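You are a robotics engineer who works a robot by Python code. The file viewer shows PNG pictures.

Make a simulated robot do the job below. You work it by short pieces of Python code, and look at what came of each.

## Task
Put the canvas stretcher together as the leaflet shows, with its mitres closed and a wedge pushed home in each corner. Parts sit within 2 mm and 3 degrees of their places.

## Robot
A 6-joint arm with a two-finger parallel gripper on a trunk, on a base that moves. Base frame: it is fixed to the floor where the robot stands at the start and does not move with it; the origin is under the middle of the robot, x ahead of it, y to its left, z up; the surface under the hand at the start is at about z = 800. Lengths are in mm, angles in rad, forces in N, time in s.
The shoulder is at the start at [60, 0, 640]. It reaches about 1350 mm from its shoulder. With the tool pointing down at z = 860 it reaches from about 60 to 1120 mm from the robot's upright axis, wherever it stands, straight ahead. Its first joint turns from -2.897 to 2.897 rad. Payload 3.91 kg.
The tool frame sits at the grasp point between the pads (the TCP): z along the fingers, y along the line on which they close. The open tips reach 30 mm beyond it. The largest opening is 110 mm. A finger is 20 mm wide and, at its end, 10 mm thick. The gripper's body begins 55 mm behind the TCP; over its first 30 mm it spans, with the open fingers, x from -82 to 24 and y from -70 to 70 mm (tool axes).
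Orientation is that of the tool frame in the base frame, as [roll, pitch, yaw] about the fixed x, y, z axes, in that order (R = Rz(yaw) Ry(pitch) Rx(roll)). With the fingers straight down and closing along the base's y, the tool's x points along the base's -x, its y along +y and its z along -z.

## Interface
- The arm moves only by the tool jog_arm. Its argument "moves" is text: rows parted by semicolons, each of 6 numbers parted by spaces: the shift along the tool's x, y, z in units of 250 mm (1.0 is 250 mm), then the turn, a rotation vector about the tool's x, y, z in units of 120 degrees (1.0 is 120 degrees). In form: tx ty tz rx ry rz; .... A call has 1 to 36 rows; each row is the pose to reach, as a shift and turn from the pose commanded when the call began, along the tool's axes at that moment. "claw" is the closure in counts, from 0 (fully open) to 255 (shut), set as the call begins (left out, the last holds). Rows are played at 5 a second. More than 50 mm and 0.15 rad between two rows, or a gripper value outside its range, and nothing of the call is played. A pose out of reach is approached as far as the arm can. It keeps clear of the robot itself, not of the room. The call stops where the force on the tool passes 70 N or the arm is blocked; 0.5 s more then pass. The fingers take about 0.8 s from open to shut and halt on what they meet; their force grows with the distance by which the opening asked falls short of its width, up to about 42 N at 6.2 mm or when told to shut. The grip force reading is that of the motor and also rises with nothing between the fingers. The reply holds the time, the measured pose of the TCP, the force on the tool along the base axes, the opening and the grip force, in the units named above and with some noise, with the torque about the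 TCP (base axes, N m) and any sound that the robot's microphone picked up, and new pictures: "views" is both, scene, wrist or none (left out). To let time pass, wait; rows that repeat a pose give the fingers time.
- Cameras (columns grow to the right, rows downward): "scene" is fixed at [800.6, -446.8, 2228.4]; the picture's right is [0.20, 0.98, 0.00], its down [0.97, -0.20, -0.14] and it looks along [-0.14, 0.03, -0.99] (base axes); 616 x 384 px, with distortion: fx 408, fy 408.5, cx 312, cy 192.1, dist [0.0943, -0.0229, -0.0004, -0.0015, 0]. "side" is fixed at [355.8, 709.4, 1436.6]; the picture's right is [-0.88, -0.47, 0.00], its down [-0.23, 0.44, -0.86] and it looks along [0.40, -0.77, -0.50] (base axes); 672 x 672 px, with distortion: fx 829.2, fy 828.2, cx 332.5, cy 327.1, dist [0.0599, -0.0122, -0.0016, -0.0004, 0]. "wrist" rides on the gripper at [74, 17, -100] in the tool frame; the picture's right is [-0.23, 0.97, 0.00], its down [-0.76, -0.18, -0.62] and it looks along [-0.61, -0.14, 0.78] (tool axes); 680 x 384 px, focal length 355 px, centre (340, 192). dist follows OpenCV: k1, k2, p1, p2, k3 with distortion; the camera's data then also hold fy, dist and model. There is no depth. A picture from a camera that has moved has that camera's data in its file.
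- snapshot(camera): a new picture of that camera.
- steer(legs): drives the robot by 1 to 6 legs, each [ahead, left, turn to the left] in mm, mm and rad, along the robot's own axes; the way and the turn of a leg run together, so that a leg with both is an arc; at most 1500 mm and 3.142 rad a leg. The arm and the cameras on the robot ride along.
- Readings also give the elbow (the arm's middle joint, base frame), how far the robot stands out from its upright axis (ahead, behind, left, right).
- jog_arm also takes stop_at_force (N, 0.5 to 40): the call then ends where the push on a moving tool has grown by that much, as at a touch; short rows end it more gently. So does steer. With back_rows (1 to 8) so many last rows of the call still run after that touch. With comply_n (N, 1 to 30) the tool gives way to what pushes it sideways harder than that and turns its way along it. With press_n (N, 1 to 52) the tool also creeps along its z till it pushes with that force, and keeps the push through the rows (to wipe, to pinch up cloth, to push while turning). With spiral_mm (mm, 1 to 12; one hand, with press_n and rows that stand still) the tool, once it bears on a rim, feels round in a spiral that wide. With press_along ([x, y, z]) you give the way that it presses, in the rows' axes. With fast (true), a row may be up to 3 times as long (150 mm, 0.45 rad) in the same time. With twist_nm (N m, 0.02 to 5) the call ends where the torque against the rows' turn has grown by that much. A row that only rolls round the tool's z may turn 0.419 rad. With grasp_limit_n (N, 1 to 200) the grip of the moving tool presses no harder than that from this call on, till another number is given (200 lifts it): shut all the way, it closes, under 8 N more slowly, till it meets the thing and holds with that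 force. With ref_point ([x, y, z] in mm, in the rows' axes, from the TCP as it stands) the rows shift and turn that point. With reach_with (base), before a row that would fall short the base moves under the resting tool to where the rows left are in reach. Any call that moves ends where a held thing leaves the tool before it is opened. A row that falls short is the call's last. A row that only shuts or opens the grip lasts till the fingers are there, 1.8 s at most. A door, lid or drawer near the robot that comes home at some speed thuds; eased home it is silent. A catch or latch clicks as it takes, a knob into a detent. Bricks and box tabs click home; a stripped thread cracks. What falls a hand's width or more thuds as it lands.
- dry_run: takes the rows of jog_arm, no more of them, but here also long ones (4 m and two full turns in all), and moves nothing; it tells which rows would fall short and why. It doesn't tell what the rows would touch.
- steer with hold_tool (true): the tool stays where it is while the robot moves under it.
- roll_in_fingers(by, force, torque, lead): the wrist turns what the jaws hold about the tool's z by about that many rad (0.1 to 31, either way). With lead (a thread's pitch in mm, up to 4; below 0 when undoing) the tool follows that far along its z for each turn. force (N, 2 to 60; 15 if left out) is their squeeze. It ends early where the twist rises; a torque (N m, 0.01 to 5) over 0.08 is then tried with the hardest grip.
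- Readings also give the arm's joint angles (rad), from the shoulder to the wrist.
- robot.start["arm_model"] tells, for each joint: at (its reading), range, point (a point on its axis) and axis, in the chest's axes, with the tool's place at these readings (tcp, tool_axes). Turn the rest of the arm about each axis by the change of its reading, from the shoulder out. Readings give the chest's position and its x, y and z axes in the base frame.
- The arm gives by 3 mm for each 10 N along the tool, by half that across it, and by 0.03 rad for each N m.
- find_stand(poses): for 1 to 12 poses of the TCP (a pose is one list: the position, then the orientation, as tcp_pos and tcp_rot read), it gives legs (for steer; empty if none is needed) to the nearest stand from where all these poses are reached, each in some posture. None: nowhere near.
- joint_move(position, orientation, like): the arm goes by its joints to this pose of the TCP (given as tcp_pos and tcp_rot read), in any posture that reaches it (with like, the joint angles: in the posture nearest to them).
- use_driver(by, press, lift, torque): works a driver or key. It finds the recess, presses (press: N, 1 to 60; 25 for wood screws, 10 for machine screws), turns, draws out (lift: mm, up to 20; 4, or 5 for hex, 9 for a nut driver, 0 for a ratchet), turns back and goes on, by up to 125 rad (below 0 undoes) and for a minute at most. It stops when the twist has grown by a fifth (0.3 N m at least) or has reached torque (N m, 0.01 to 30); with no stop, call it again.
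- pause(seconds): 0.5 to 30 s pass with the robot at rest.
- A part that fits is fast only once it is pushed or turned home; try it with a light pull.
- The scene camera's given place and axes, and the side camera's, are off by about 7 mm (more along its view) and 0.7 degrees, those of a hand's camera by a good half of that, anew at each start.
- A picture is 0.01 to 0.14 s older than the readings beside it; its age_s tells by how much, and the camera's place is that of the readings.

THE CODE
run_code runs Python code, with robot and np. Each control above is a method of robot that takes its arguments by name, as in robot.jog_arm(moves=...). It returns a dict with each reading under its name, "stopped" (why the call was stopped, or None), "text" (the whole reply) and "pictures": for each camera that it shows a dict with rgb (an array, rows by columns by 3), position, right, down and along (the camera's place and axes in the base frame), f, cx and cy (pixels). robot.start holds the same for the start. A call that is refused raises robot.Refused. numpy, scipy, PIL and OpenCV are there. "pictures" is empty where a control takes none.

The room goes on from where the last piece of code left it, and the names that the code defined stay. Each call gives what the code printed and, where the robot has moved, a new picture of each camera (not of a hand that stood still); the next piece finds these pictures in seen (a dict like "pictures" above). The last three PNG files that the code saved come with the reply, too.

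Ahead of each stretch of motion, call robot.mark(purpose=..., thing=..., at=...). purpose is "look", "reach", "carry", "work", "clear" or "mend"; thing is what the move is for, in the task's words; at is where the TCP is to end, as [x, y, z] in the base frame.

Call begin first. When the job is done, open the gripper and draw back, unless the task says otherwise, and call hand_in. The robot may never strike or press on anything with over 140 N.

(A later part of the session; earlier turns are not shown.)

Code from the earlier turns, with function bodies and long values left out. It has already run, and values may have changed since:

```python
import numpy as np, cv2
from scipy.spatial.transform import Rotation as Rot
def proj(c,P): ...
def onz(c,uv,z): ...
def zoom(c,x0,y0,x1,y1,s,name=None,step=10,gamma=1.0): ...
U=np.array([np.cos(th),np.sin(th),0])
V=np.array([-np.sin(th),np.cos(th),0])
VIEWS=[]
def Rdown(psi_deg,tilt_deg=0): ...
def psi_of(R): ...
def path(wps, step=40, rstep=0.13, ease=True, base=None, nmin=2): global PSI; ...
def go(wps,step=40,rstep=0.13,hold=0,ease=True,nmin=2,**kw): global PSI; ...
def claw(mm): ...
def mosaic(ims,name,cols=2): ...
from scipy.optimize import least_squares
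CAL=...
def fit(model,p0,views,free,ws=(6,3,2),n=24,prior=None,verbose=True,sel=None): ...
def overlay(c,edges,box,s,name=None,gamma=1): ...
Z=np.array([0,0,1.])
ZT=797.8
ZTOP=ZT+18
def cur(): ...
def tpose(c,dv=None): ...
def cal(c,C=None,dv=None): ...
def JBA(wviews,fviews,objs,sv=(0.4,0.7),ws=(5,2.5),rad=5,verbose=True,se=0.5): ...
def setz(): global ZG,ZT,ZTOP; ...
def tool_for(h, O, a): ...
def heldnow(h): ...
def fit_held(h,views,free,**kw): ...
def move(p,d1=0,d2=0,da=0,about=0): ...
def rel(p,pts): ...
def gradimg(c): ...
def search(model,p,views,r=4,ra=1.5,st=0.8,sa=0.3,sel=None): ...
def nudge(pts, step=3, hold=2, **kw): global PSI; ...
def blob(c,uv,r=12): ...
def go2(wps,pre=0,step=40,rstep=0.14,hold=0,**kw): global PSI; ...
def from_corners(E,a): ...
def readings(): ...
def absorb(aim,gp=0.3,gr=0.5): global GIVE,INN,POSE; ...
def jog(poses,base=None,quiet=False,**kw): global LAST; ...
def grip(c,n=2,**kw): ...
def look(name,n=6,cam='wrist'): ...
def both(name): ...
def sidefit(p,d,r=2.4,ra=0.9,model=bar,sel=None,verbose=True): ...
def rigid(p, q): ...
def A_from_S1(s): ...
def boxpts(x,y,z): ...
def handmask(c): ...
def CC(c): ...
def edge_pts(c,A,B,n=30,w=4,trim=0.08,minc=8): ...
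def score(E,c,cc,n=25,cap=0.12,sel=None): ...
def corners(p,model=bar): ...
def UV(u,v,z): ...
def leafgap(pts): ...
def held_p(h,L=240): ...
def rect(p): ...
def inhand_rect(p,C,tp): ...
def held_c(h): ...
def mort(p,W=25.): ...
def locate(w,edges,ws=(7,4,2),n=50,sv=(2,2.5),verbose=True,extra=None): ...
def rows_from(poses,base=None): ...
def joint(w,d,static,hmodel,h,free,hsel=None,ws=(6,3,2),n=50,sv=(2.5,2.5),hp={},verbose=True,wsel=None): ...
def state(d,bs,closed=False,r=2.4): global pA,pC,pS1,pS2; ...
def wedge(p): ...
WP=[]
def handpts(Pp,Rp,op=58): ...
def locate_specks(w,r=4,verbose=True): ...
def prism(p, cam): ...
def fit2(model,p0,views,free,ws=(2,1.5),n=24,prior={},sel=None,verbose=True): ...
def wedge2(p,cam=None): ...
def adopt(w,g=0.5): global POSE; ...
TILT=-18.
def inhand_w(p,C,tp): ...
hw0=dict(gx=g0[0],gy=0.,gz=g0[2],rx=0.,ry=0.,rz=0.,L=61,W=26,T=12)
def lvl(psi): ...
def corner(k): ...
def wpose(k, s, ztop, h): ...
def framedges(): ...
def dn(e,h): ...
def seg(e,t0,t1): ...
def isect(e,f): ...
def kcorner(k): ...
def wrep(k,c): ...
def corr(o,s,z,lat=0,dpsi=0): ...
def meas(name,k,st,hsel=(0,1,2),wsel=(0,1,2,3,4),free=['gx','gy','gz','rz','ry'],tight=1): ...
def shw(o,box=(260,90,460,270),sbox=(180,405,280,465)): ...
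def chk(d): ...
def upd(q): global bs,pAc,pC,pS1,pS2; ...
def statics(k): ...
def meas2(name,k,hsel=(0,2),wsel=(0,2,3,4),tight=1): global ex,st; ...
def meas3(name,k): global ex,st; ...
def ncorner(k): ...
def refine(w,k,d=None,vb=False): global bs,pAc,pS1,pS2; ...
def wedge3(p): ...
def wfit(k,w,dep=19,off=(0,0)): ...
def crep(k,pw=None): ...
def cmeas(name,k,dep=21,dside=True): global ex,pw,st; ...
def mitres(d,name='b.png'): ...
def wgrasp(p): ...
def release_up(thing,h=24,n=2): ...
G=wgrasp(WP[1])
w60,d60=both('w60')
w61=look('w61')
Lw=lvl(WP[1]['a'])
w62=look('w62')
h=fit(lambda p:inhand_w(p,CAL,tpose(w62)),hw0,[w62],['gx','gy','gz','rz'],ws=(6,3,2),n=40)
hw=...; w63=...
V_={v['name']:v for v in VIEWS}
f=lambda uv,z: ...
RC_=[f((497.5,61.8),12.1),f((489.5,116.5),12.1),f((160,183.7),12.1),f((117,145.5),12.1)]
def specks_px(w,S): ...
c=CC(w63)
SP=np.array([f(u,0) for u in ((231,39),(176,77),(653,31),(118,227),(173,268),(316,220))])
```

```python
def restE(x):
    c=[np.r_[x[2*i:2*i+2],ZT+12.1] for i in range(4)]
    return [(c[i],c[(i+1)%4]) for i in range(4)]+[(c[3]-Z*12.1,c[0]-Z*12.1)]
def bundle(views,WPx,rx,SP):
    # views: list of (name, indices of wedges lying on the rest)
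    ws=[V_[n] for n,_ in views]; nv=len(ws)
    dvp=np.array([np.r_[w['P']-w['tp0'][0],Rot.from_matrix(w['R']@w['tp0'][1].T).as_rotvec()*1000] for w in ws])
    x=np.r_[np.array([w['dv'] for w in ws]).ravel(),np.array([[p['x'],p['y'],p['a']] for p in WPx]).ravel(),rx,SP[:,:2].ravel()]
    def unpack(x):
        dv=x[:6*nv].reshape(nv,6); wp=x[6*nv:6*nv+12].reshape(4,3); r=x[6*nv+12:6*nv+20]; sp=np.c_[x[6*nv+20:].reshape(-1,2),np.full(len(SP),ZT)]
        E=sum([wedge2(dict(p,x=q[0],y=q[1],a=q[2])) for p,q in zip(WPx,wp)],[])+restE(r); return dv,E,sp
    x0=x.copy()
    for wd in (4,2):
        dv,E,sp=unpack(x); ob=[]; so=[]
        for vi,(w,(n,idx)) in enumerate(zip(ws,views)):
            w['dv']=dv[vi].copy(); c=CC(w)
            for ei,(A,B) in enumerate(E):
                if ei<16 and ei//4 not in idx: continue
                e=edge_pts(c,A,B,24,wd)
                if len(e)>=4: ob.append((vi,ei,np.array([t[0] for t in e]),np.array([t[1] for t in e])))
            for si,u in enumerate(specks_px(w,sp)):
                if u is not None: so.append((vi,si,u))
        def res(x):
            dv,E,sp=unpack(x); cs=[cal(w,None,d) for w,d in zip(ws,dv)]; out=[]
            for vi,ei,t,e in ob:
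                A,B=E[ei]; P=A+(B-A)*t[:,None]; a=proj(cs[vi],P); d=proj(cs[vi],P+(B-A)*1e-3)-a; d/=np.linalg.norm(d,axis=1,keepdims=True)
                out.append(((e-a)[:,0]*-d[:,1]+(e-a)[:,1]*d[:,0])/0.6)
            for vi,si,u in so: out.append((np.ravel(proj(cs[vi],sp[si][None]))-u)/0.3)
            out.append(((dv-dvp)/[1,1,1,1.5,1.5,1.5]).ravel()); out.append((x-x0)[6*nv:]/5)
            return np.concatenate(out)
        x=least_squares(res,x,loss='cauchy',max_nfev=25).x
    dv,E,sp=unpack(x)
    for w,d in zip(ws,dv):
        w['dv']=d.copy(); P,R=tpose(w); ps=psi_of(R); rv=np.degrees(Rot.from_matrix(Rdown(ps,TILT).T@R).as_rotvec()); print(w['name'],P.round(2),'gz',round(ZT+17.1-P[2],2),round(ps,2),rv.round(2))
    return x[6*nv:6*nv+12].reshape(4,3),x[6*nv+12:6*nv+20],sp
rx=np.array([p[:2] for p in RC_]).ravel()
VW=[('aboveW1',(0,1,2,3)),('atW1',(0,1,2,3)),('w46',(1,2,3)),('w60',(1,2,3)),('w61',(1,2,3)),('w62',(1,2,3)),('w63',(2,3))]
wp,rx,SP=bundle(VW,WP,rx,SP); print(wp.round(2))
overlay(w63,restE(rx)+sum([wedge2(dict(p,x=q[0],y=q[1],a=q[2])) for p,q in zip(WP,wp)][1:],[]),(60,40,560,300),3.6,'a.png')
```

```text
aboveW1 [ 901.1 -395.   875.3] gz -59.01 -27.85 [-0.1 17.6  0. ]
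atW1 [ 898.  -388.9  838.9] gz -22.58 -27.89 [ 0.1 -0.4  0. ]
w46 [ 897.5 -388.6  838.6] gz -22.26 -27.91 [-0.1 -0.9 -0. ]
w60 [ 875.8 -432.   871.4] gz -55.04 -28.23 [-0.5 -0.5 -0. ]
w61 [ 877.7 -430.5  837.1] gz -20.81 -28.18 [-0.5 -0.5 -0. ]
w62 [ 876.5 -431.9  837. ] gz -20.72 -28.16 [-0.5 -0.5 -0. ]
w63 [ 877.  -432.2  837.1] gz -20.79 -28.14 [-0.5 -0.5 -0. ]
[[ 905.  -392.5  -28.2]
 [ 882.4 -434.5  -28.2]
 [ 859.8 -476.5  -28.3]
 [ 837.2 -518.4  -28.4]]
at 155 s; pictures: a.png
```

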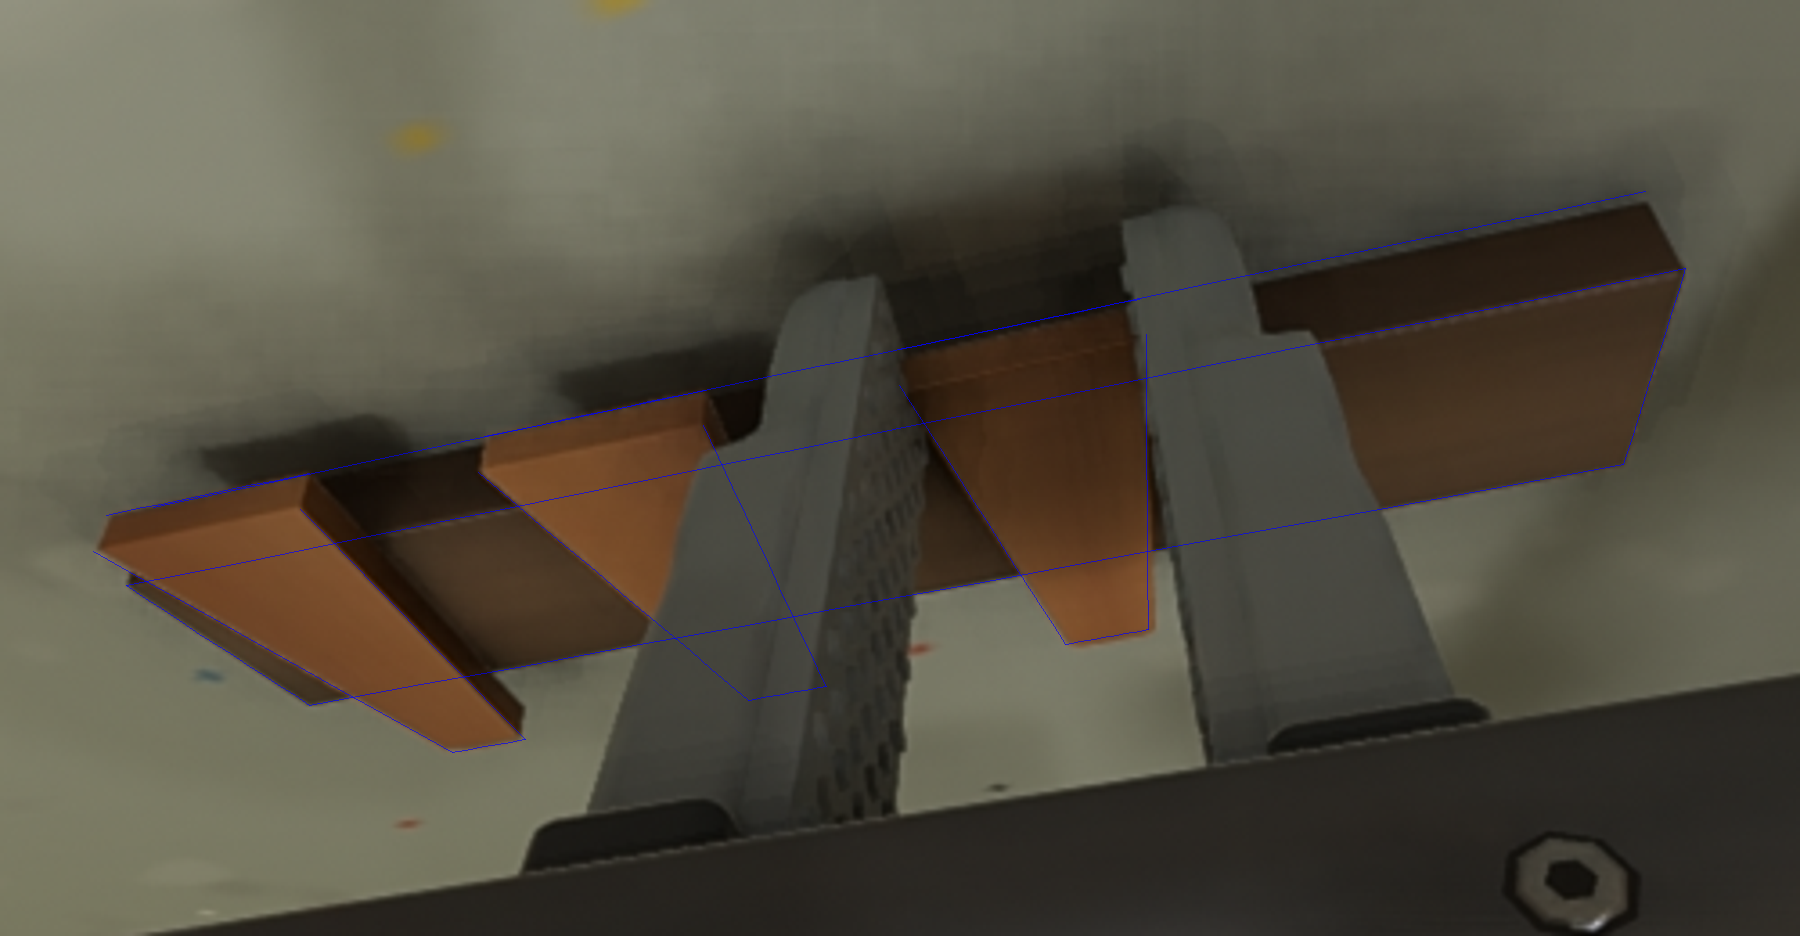

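```python
def rob(r): return np.sign(r)*np.sqrt(np.log1p(r*r))
def bundle(views,wp,rx,SP,ex0=np.zeros(4)):
    ws=[V_[n] for n,_ in views]; nv=len(ws)
    dvp=np.array([np.r_[w['P']-w['tp0'][0],Rot.from_matrix(w['R']@w['tp0'][1].T).as_rotvec()*1000] for w in ws])
    x=np.r_[dvp.ravel(),wp.ravel(),rx,ex0,SP[:,:2].ravel()]
    def unpack(x):
        dv=x[:6*nv].reshape(nv,6); wp=x[6*nv:6*nv+12].reshape(4,3); r=x[6*nv+12:6*nv+20]; e=x[6*nv+20:6*nv+24]; sp=np.c_[x[6*nv+24:].reshape(-1,2),np.full(len(SP),ZT+e[0])]
        E=sum([wedge2(dict(p,x=q[0],y=q[1],a=q[2],z=ZT+17.1+e[1],W=26+e[2],T=12+e[2],L=61+e[3])) for p,q in zip(WP,wp)],[])+[dn(q,-e[1]) for q in restE(r)[:3]]; return dv,E,sp
    x0=x.copy()
    for wd in (6,3,2):
        dv,E,sp=unpack(x); ob=[]; so=[]
        for vi,(w,(n,idx)) in enumerate(zip(ws,views)):
            w['dv']=dv[vi].copy(); c=CC(w)
            for ei,(A,B) in enumerate(E):
                if ei<16 and (ei//4 not in idx): continue
                e=edge_pts(c,A,B,16,wd)
                if len(e)>=4: ob.append((vi,ei,np.array([t[0] for t in e]),np.array([t[1] for t in e])))
            for si,u in enumerate(specks_px(w,sp)):
                if u is not None: so.append((vi,si,u))
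        def res(x):
            dv,E,sp=unpack(x); cs=[cal(w,None,d) for w,d in zip(ws,dv)]; out=[]
            for vi,ei,t,e in ob:
                A,B=E[ei]; P=A+(B-A)*t[:,None]; a=proj(cs[vi],P); d=proj(cs[vi],P+(B-A)*1e-3)-a; d/=np.linalg.norm(d,axis=1,keepdims=True)
                out.append(rob(((e-a)[:,0]*-d[:,1]+(e-a)[:,1]*d[:,0])/(wd/4))*0.6)
            for vi,si,u in so: out.append(rob((np.ravel(proj(cs[vi],sp[si][None]))-u)/(wd/4))*1.5)
            out.append(((dv-dvp)/[1,1,1,1.2,1.2,1.2]).ravel()); out.append((x-x0)[6*nv:]/3)
            return np.concatenate(out)
        x=least_squares(res,x,max_nfev=25).x
    dv,E,sp=unpack(x); e=x[6*nv+20:6*nv+24]; print('table dz, wedge dz, dW, dL',e.round(2))
    for w,d,d0 in zip(ws,dv,dvp):
        w['dv']=d.copy(); P,R=tpose(w); ps=psi_of(R); rv=np.degrees(Rot.from_matrix(Rdown(ps,TILT).T@R).as_rotvec()); print(w['name'],P.round(2),'gz %.2f psi %.2f roll %.2f pitch %.2f'%(ZT+17.1+e[1]-P[2],ps,rv[0],rv[1]),(d-d0).round(1))
    return x[6*nv:6*nv+12].reshape(4,3),x[6*nv+12:6*nv+20],sp,e
wp,rx,SP,e_=bundle(VW[1:],np.array([[p['x'],p['y'],p['a']] for p in WP]),np.array([p[:2] for p in RC_]).ravel(),SP); print(wp.round(2))
```

```text
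table dz, wedge dz, dW, dL [ 0.6  0.6  0.3 -0.8]
atW1 [ 897.8 -388.7  839.7] gz -22.83 psi -27.83 roll 0.26 pitch 0.09 [-0.6 -0.1  0.8 -1.1  1.1  0.9]
w46 [ 897.6 -388.6  839.2] gz -22.30 psi -27.87 roll 0.18 pitch -0.19 [-0.8 -0.   0.4 -1.3 -1.  -0.1]
w60 [ 876.  -431.8  872.2] gz -55.35 psi -28.05 roll -0.11 pitch 0.01 [-0.1 -0.7  0.5  0.7  0.  -0.3]
w61 [ 877.5 -430.3  838.1] gz -21.19 psi -28.11 roll -0.17 pitch 0.07 [ 1.   0.3 -0.3  1.2 -0.1  0. ]
w62 [ 876.2 -431.8  838. ] gz -21.11 psi -28.07 roll -0.20 pitch 0.04 [ 0.6  0.9 -0.8  0.7 -0.2 -0.1]
w63 [ 876.8 -432.2  838.1] gz -21.18 psi -28.07 roll -0.20 pitch 0.07 [ 0.6  0.4 -0.7  0.4 -0.  -0.4]
[[ 904.7 -392.4  -28.1]
 [ 882.2 -434.6  -28.1]
 [ 859.6 -477.   -27.7]
 [ 837.  -519.4  -27.8]]
at 155 s; pictures: none, as the robot has not moved
```

```python
for p,q in zip(WP,wp): p.update(x=q[0],y=q[1],a=-28.05)
hw=fit(lambda p:inhand_w(p,CAL,tpose(w63)),dict(hw,gz=-21.0),[w63],['gx','gy','rz'],ws=(3,2),n=40)
print(np.degrees(hw['rz']))
def wpose(k,s,ztop,h):
    K,ps=kcorner(k); L=lvl(ps); O=K-L[:,0]*(s+h['L']); O[2]=ztop; ps-=np.degrees(h['rz'])
    return O-lvl(ps)@np.array([h['gx'],h['gy'],h['gz']]),ps
adopt(w63,0.5)
P0=cur()[0]; H,ps=wpose('fr',14,ZTOP+15,hw); Pend,_=wpose('fr',-17.5,ZT+11.5,hw)
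wps=[(P0+Z*22-U*6,-28,TILT),(UV(870,-80,885),-38,TILT),(UV(790,55,885),-52,TILT),(H+Z*14-V*22,ps+3,TILT),(H,ps,TILT)]
poses,_=path(wps); gaps=[int(leafgap(handpts(P,R,30))) for P,R in poses]; print(gaps,ps); assert min(gaps)>20
robot.mark(purpose='carry',thing='second wedge to the far right corner',at=[float(x) for x in Pend])
r=go(wps,hold=2)
st,ex=statics('fr')
def meas4(name,k,dochk=False,wsel=(0,1,2,3,4),ws=(7,4,2)):
    global st,ex
    w,d=both(name)
    if dochk: upd(chk(d)); st,ex=statics(k)
    h,c=joint(w,d,st,inhand_w,hw,['gx','gy','rz'],hsel=(),wsel=wsel,ws=ws,hp={'gx':.3,'gy':.2,'rz':0.005})
    o=wrep(k,c); o.update(w=w,d=d,h=h,c=c); return o
o=meas4('w64','fr',ws=(10,5,2))
overlay(o['w'],st+ex+inhand_w(o['h'],CAL,tpose(o['w'])),(0,0,680,384),2.8,'a.png')
overlay(o['d'],st+inhand_w(o['h'],CAL,tpose(o['w'])),(290,320,400,420),12,'b.png')
```

```text
{'gx': 6.68, 'gy': -0.21, 'gz': -21.0, 'rx': 0.0, 'ry': 0.0, 'rz': 0.02, 'L': 61.0, 'W': 26.0, 'T': 12.0}
   [(0, 0, 36, 0.22), (0, 1, 40, -0.31), (0, 2, 24, 0.24), (0, 3, 12, -0.5), (0, 4, 40, -0.02)]
1.2004861686180277
[63, 60, 60, 77, 64, 55, 77, 96, 112, 125, 134, 130] -67.70701765570323
t 159.1 P [776.1 -72.5 851. ] uv [754.1 197.3] psi -67.65 z-axis [0.1194, -0.2862] F [0.3, -0.3, -1.1] T [-0.02, 0.0, 0.03] op 24.4 gf 42.0 stop None
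   > mean force: [-0.03, 0.09, -0.02]
   reading-aim [-1.6  0.8 -3.5]
joint [-1.583, 1.115, -1.907, 1.816, -1.621, 1.607, 0.001, -0.004, -0.002] [('s', 0, 18, -0.13), ('s', 1, 20, -0.18), ('s', 2, 31, -0.22), ('s', 3, 35, -0.11), ('s', 4, 21, -0.13), ('s', 5, 4, -0.94), ('hw', 0, 43, 0.09), ('hw', 1, 50, -0.72), ('hw', 2, 34, 0.05), ('hw', 3, 34, 0.23), ('hw', 4, 48, -0.48)]
{'s': 16.47, 'lat': -1.51, 'latb': -1.59, 'back': 77.47, 'yaw': 0.07, 'zt': 28.89, 'zb': 28.88, 'roll': 0.1}
at 159 s; pictures: scene, wrist, side, a.png, b.png
```

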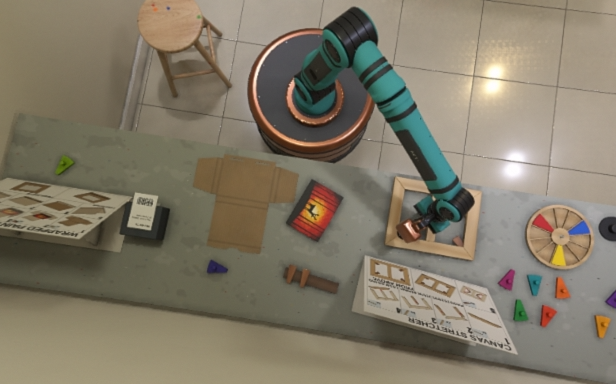

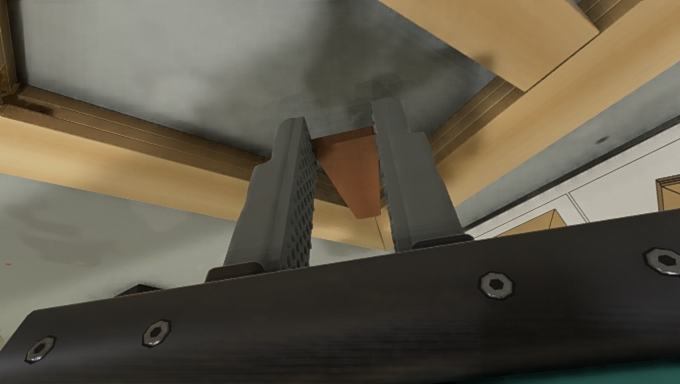

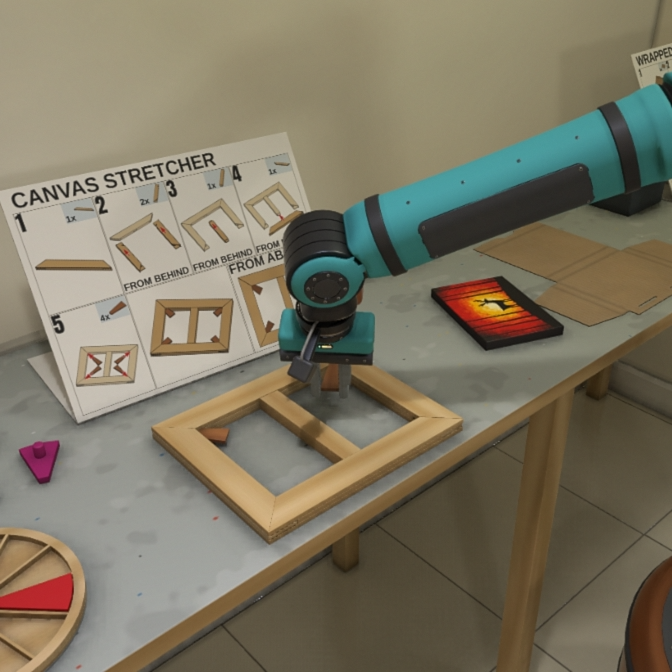

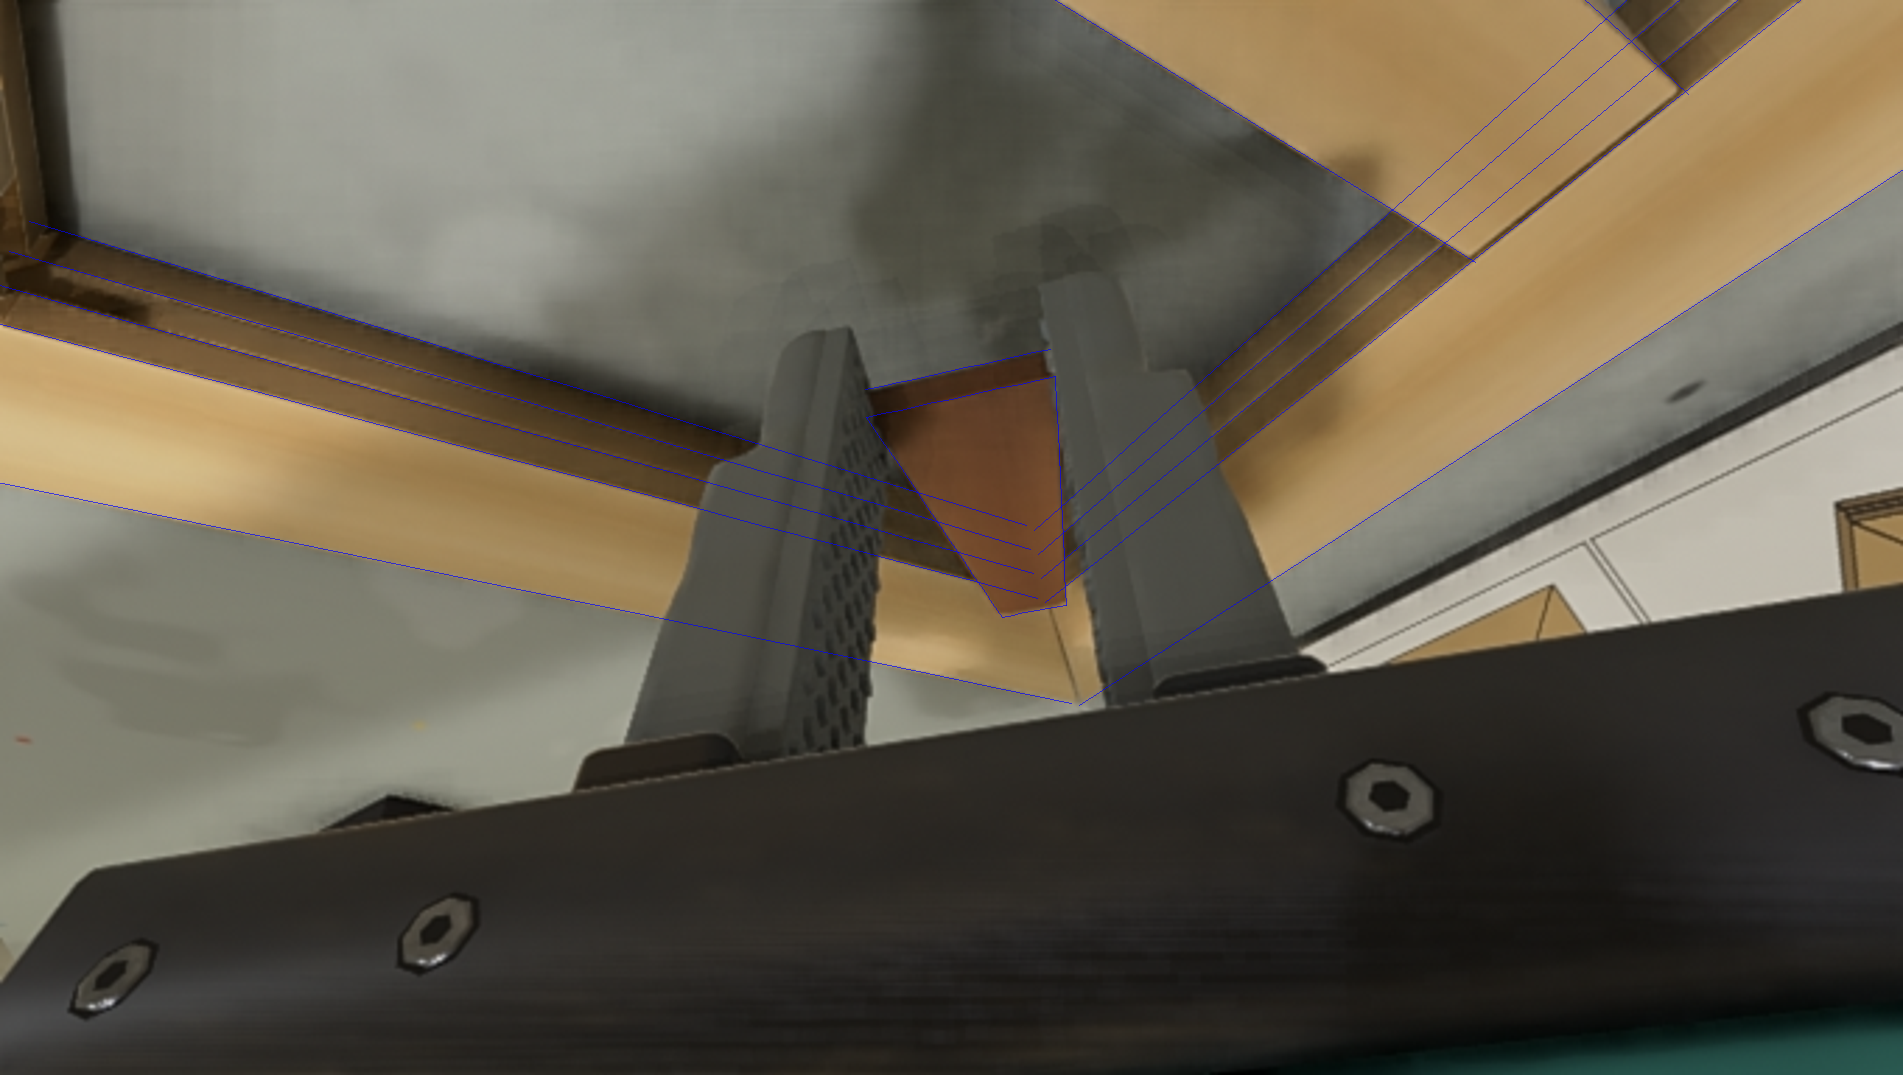

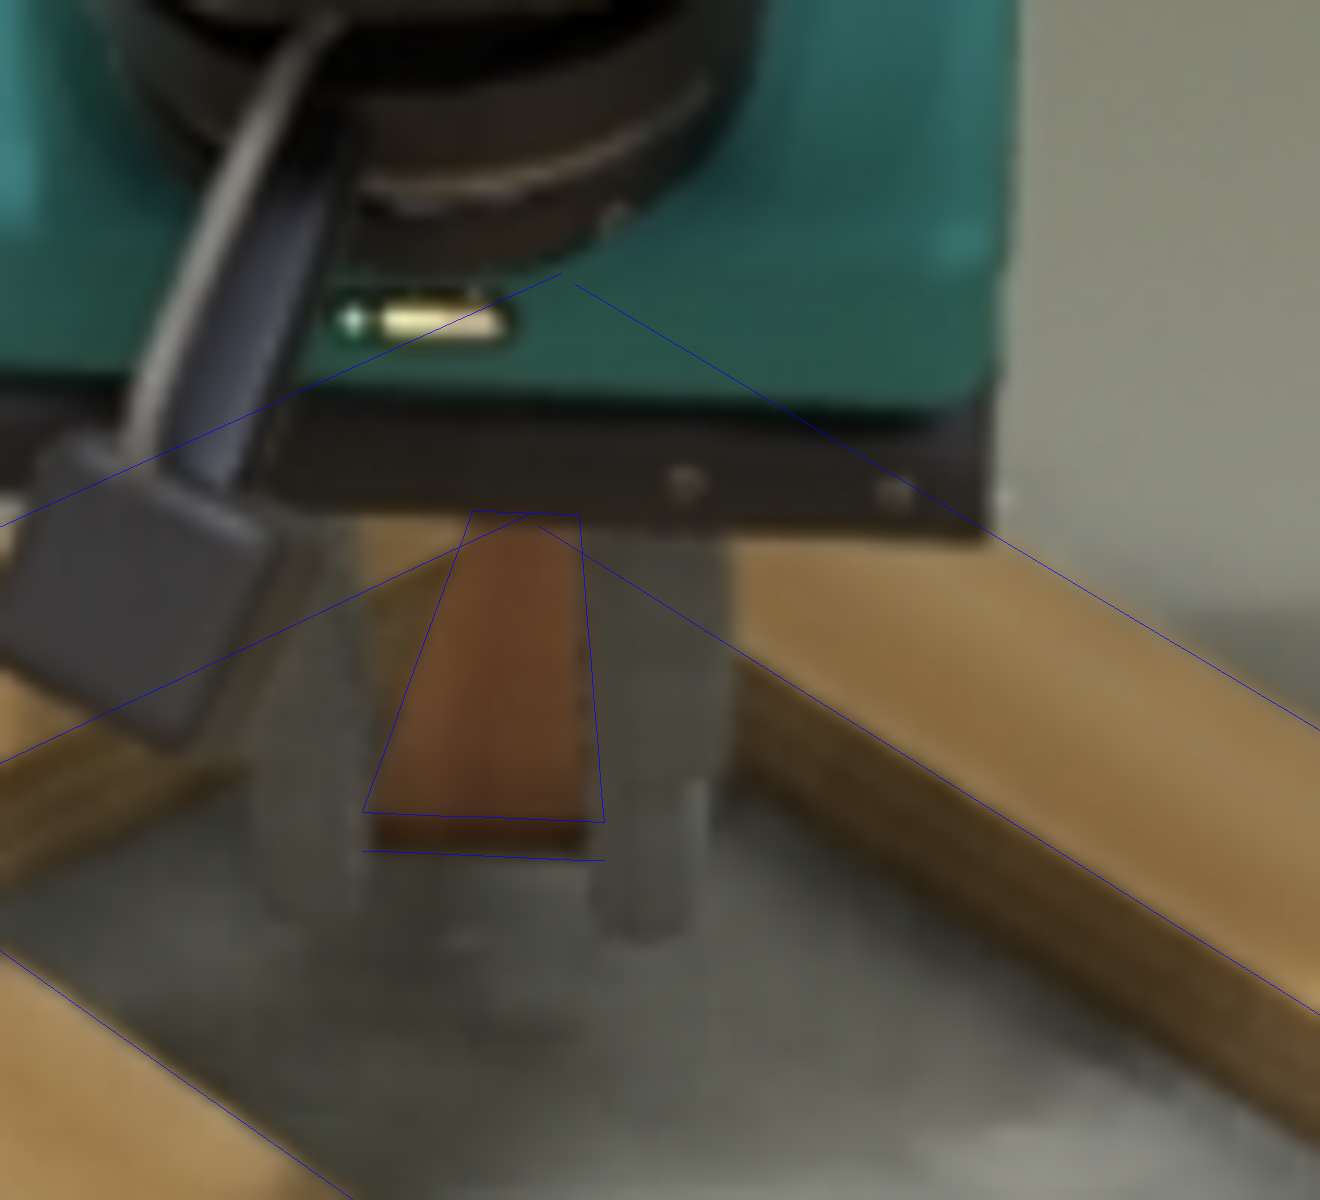

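```python
for nm,h0 in (('w47',dict(hw,gx=8.2,gz=-22.7,rz=0,gy=0)),('w64',hw)):
    w=V_[nm] if nm in V_ else o['w']
    fit(lambda p:inhand_w(p,CAL,tpose(w)),h0,[w],['gx','gy','gz','rz'],ws=(3,2),n=50)
adopt(o['w'],0.7)
D=corr(o,12.5,12.9,0,0); print(D)
r=nudge([(D*[.7,.7,0.35],0),(D*[1,1,0.85],0),(D,0)],step=6,hold=2)
o=meas4('w65','fr')
w=o['w']; fit(lambda p:inhand_w(p,CAL,tpose(w)),hw,[w],['gx','gy','gz','rz'],ws=(3,2),n=50)
w=V_['w48']; fit(lambda p:inhand_w(p,CAL,tpose(w)),dict(hw,gx=8.2,gz=-22.7,rz=0,gy=0),[w],['gx','gy','gz','rz'],ws=(3,2),n=50)
def shw2(o,box=(300,110,420,260)):
    E=inhand_w(o['h'],CAL,tpose(o['w']))
    mosaic([overlay(o['w'],st+ex+E,box,7.5),zoom(o['w'],*box,7.5,None,0,0.7)],'a.png')
shw2(o)
```

```text
{'gx': 8.61, 'gy': 0.03, 'gz': -23.02, 'rx': 0.0, 'ry': 0.0, 'rz': 0.0, 'L': 61.0, 'W': 26.0, 'T': 12.0}
   [(0, 0, 45, 0.15), (0, 1, 50, -0.01), (0, 2, 40, 0.09), (0, 3, 35, 0.47), (0, 4, 50, -0.19)]
{'gx': 8.03, 'gy': -0.44, 'gz': -22.13, 'rx': 0.0, 'ry': 0.0, 'rz': 0.02, 'L': 61.0, 'W': 26.0, 'T': 12.0}
   [(0, 0, 44, 0.41), (0, 1, 50, -0.08), (0, 2, 35, 0.42), (0, 3, 35, 0.39), (0, 4, 50, -0.18)]
[  3.  -3. -16.]
t 160.6 P [778.4 -75.2 833.9] uv [757.2 195.6] psi -67.61 z-axis [0.1209, -0.2851] F [-0.5, 0.5, -0.5] T [0.0, 0.01, 0.01] op 24.4 gf 41.6 stop None
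   > mean force: [0.03, -0.09, 0.0]
   reading-aim [ 1.6 -1.2  0.6]
joint [-0.154, 0.59, 0.369, 2.1, -0.979, 0.943, -0.025, 0.068, -0.003] [('s', 0, 16, -0.26), ('s', 1, 22, -0.21), ('s', 2, 20, -0.24), ('s', 3, 34, -0.08), ('s', 4, 24, -0.13), ('s', 5, 7, -0.47), ('hw', 0, 43, 0.32), ('hw', 1, 50, 0.0), ('hw', 2, 36, 0.19), ('hw', 3, 41, 0.06), ('hw', 4, 38, 0.03)]
{'s': 12.13, 'lat': 0.73, 'latb': 0.7, 'back': 73.13, 'yaw': 0.03, 'zt': 13.95, 'zb': 14.0, 'roll': 0.12}
{'gx': 6.4, 'gy': 0.01, 'gz': -20.8, 'rx': 0.0, 'ry': 0.0, 'rz': 0.01, 'L': 61.0, 'W': 26.0, 'T': 12.0}
   [(0, 0, 44, 0.23), (0, 1, 50, -0.07), (0, 2, 37, 0.19), (0, 3, 42, -0.0), (0, 4, 38, -0.05)]
{'gx': 7.48, 'gy': 0.2, 'gz': -22.15, 'rx': 0.0, 'ry': 0.0, 'rz': -0.0, 'L': 61.0, 'W': 26.0, 'T': 12.0}
   [(0, 0, 45, 0.19), (0, 1, 50, -0.07), (0, 2, 30, 0.12), (0, 3, 46, 0.02), (0, 4, 38, -0.04)]
at 161 s; pictures: scene, wrist, side, a.png
```

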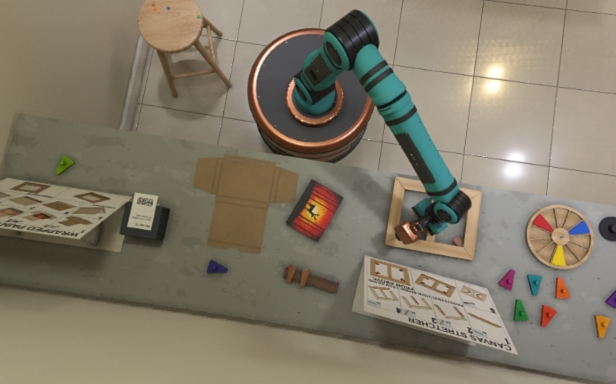

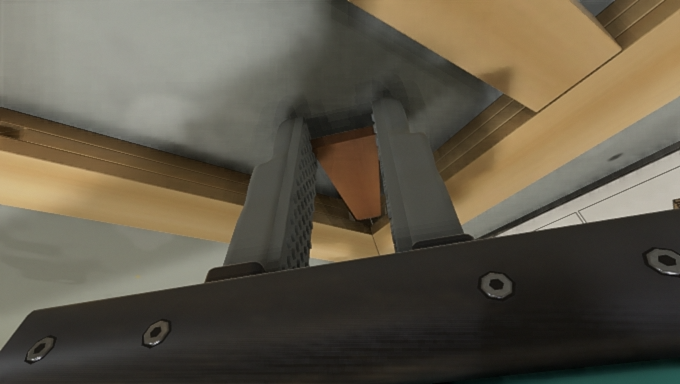

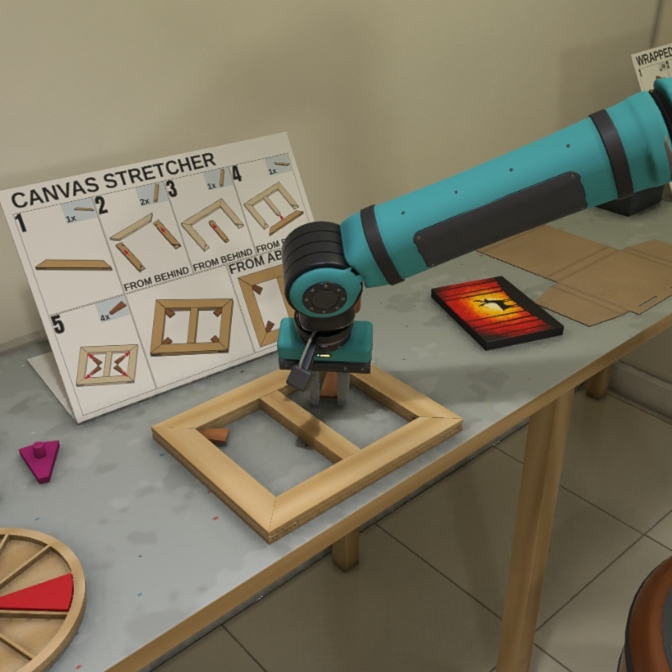

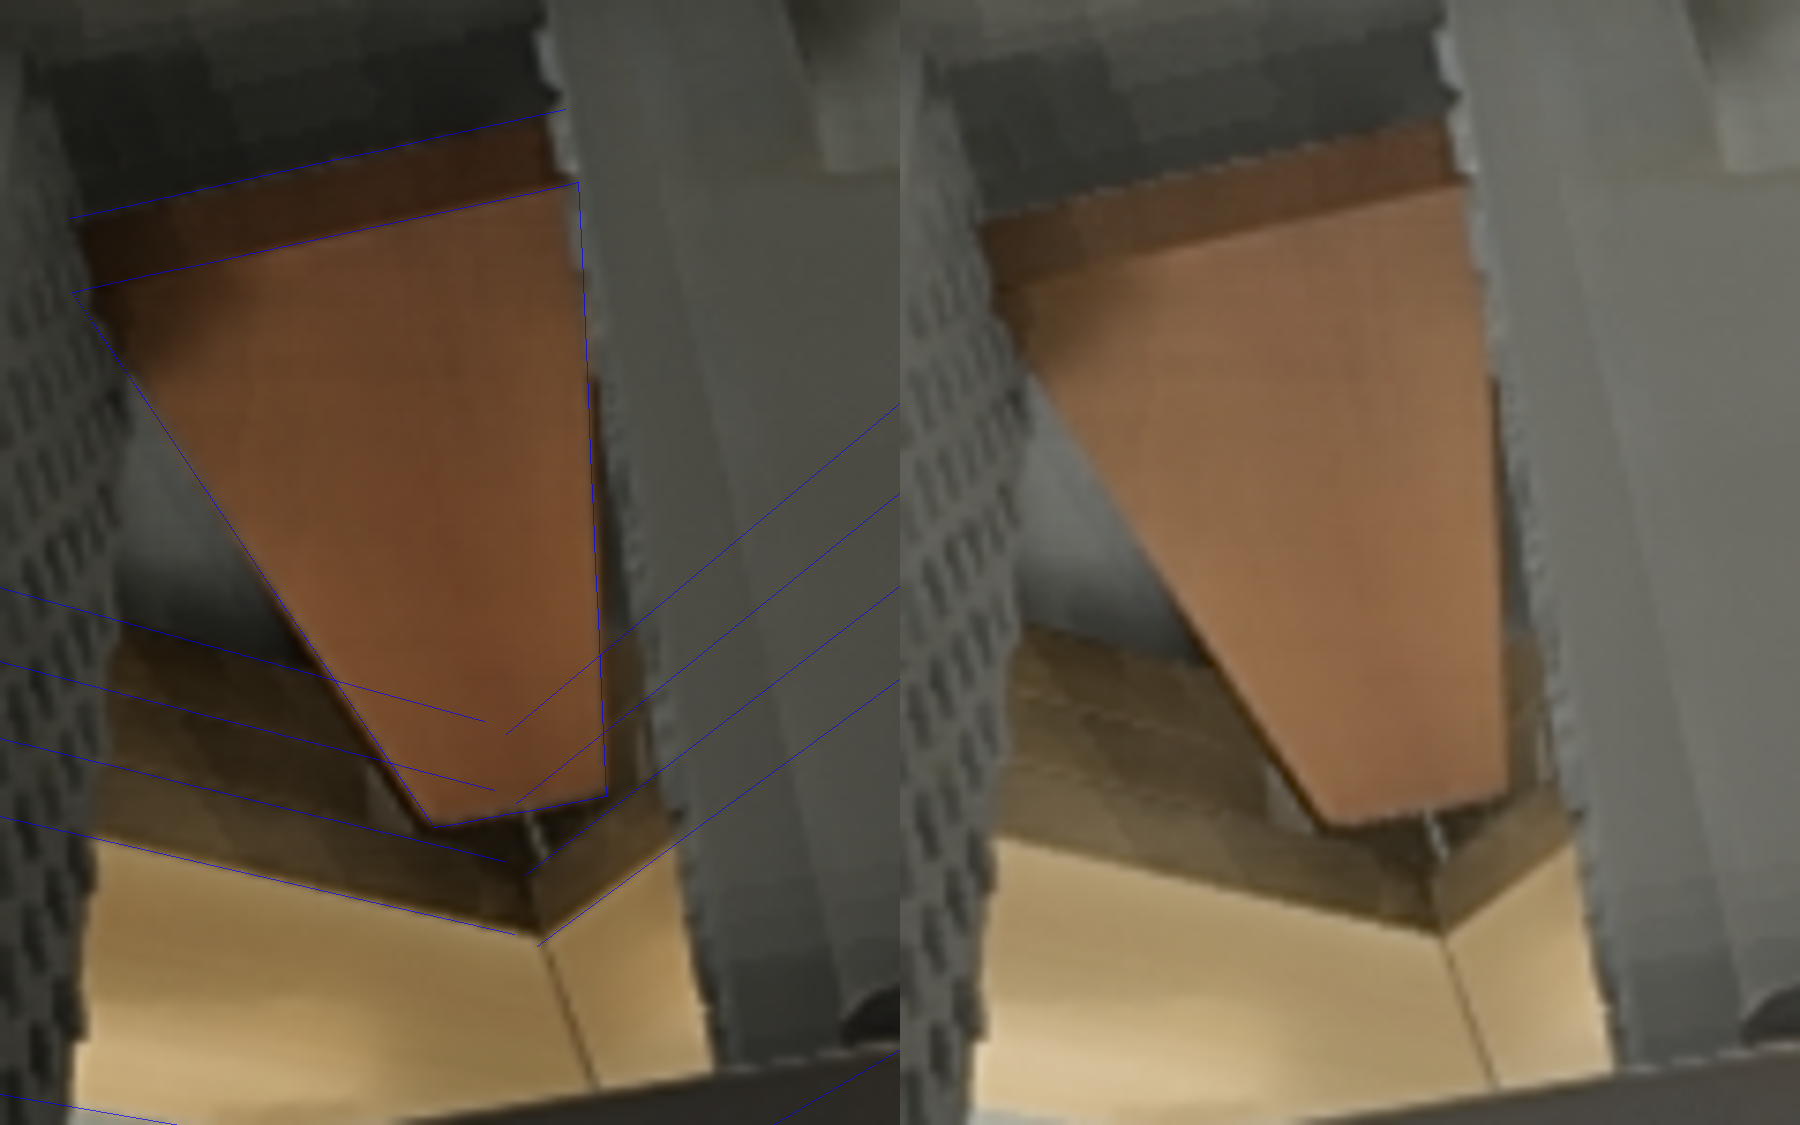

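```python
adopt(o['w'],0.7); hw=dict(o['h'],gz=-20.9,gx=6.52)
D=corr(o,7.3,11.3,0,0); print(D)
r=nudge([(D*[.5,.5,0.9],0),(D,0)],step=3,hold=2)
o=meas4('w66','fr',ws=(5,3,2)); shw2(o)
```

```text
[ 1.3 -4.7 -2.7]
t 161.7 P [779.8 -79.6 831.6] uv [760.  191.9] psi -67.56 z-axis [0.1223, -0.2852] F [-0.8, 0.4, 0.1] T [-0.02, -0.01, 0.0] op 24.4 gf 42.0 stop None
   > mean force: [0.35, -0.37, 0.06]
   reading-aim [ 0.8 -0.3  0.4]
joint [0.038, -0.264, -0.275, 1.44, 0.584, 0.007, -0.041, 0.059, -0.001] [('s', 0, 16, -0.19), ('s', 1, 20, -0.12), ('s', 2, 20, -0.19), ('s', 3, 33, -0.16), ('s', 4, 21, 0.02), ('s', 5, 5, -0.04), ('hw', 0, 43, 0.27), ('hw', 1, 50, -0.15), ('hw', 2, 36, 0.18), ('hw', 3, 43, -0.04), ('hw', 4, 18, 0.05)]
{'s': 6.84, 'lat': 0.07, 'latb': 0.11, 'back': 67.84, 'yaw': -0.04, 'zt': 11.18, 'zb': 11.19, 'roll': 0.1}
at 162 s; pictures: scene, wrist, side, a.png
```

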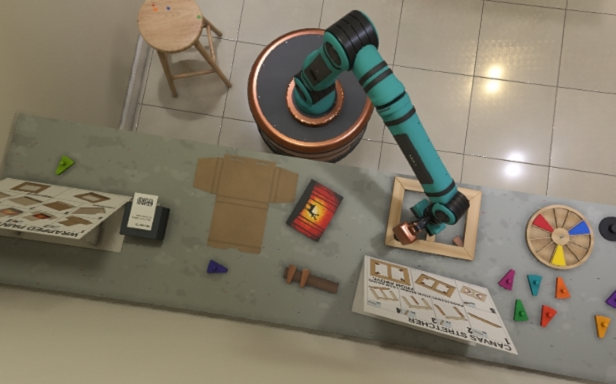

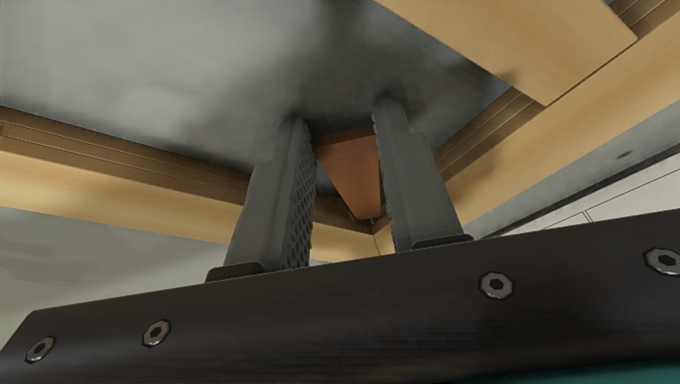

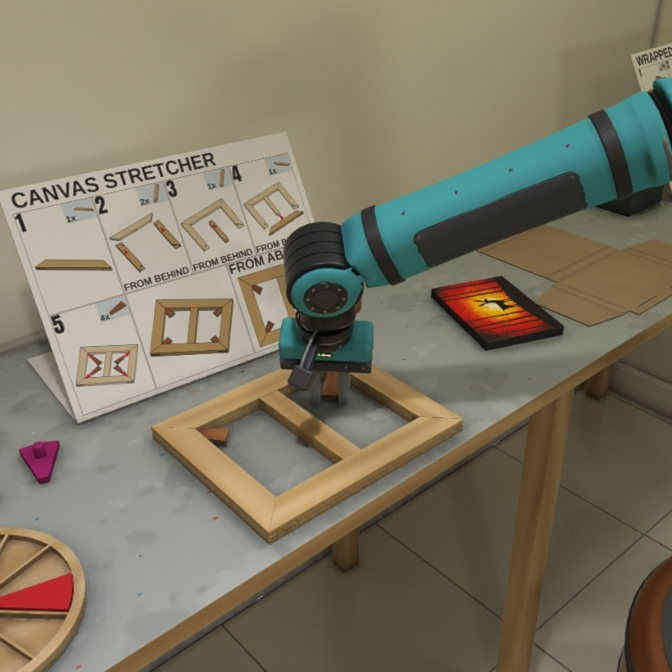

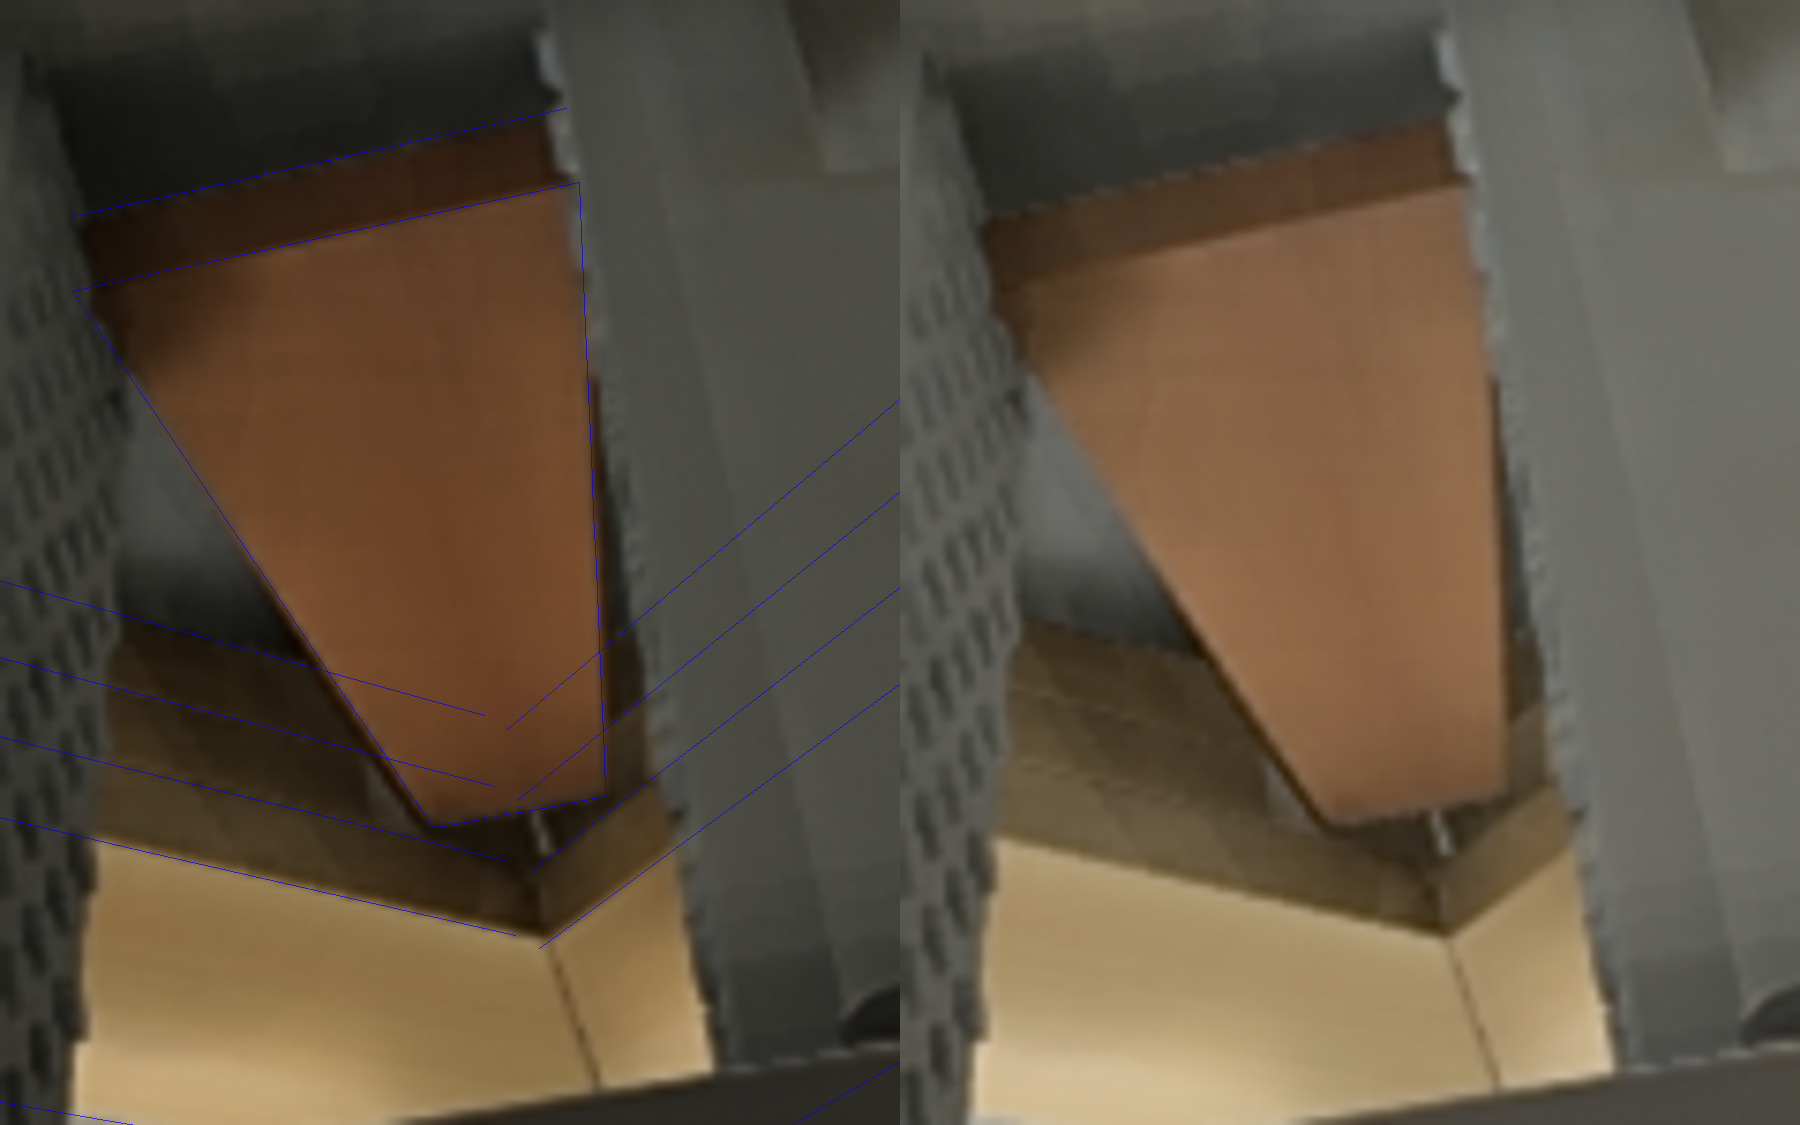

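```python
adopt(o['w'],0.7); Lk=o['L']
robot.mark(purpose='work',thing='push the second wedge into the far right corner',at=[float(x) for x in Pend])
r=nudge([(Lk@[1,0,0.2],0),(Lk@[4,0,0.25],0)],step=1.5,hold=2)
o=meas4('w67','fr',wsel=(0,2,3,4),ws=(5,3,2)); q=chk(o['d']); shw2(o)
```

```text
t 163.0 P [781.6 -83.6 831.7] uv [763.1 188.8] psi -67.57 z-axis [0.121, -0.2843] F [-0.7, 0.7, -1.3] T [0.05, 0.08, -0.02] op 24.4 gf 41.9 stop None
   > mean force: [0.06, 0.15, -1.29]
   reading-aim [ 0.7 -0.6  0.3]
joint [0.23, -0.494, 0.123, 2.321, 1.613, 0.317, 0.011, 0.041, -0.001] [('s', 0, 16, 0.1), ('s', 1, 19, 0.17), ('s', 2, 20, 0.19), ('s', 3, 33, 0.28), ('s', 4, 18, -0.05), ('hw', 0, 43, 0.17), ('hw', 2, 34, 0.1), ('hw', 3, 43, 0.03), ('hw', 4, 25, 0.05)]
{'s': 2.14, 'lat': 0.21, 'latb': 0.21, 'back': 63.14, 'yaw': 0.0, 'zt': 11.16, 'zb': 11.33, 'roll': 0.07}
A [-1.2 -0.8] was [-1.1 -0.8] | B [238.8 241.6] was [239.  240.4] | S1 [149.8 149.1] was [149.8 149.1] | S2 [-153. -150.] was [-151.2 -149.8] | C [-13.9 -14.6] was [-13.9 -14.5] |
at 163 s; pictures: scene, wrist, side, a.png
```

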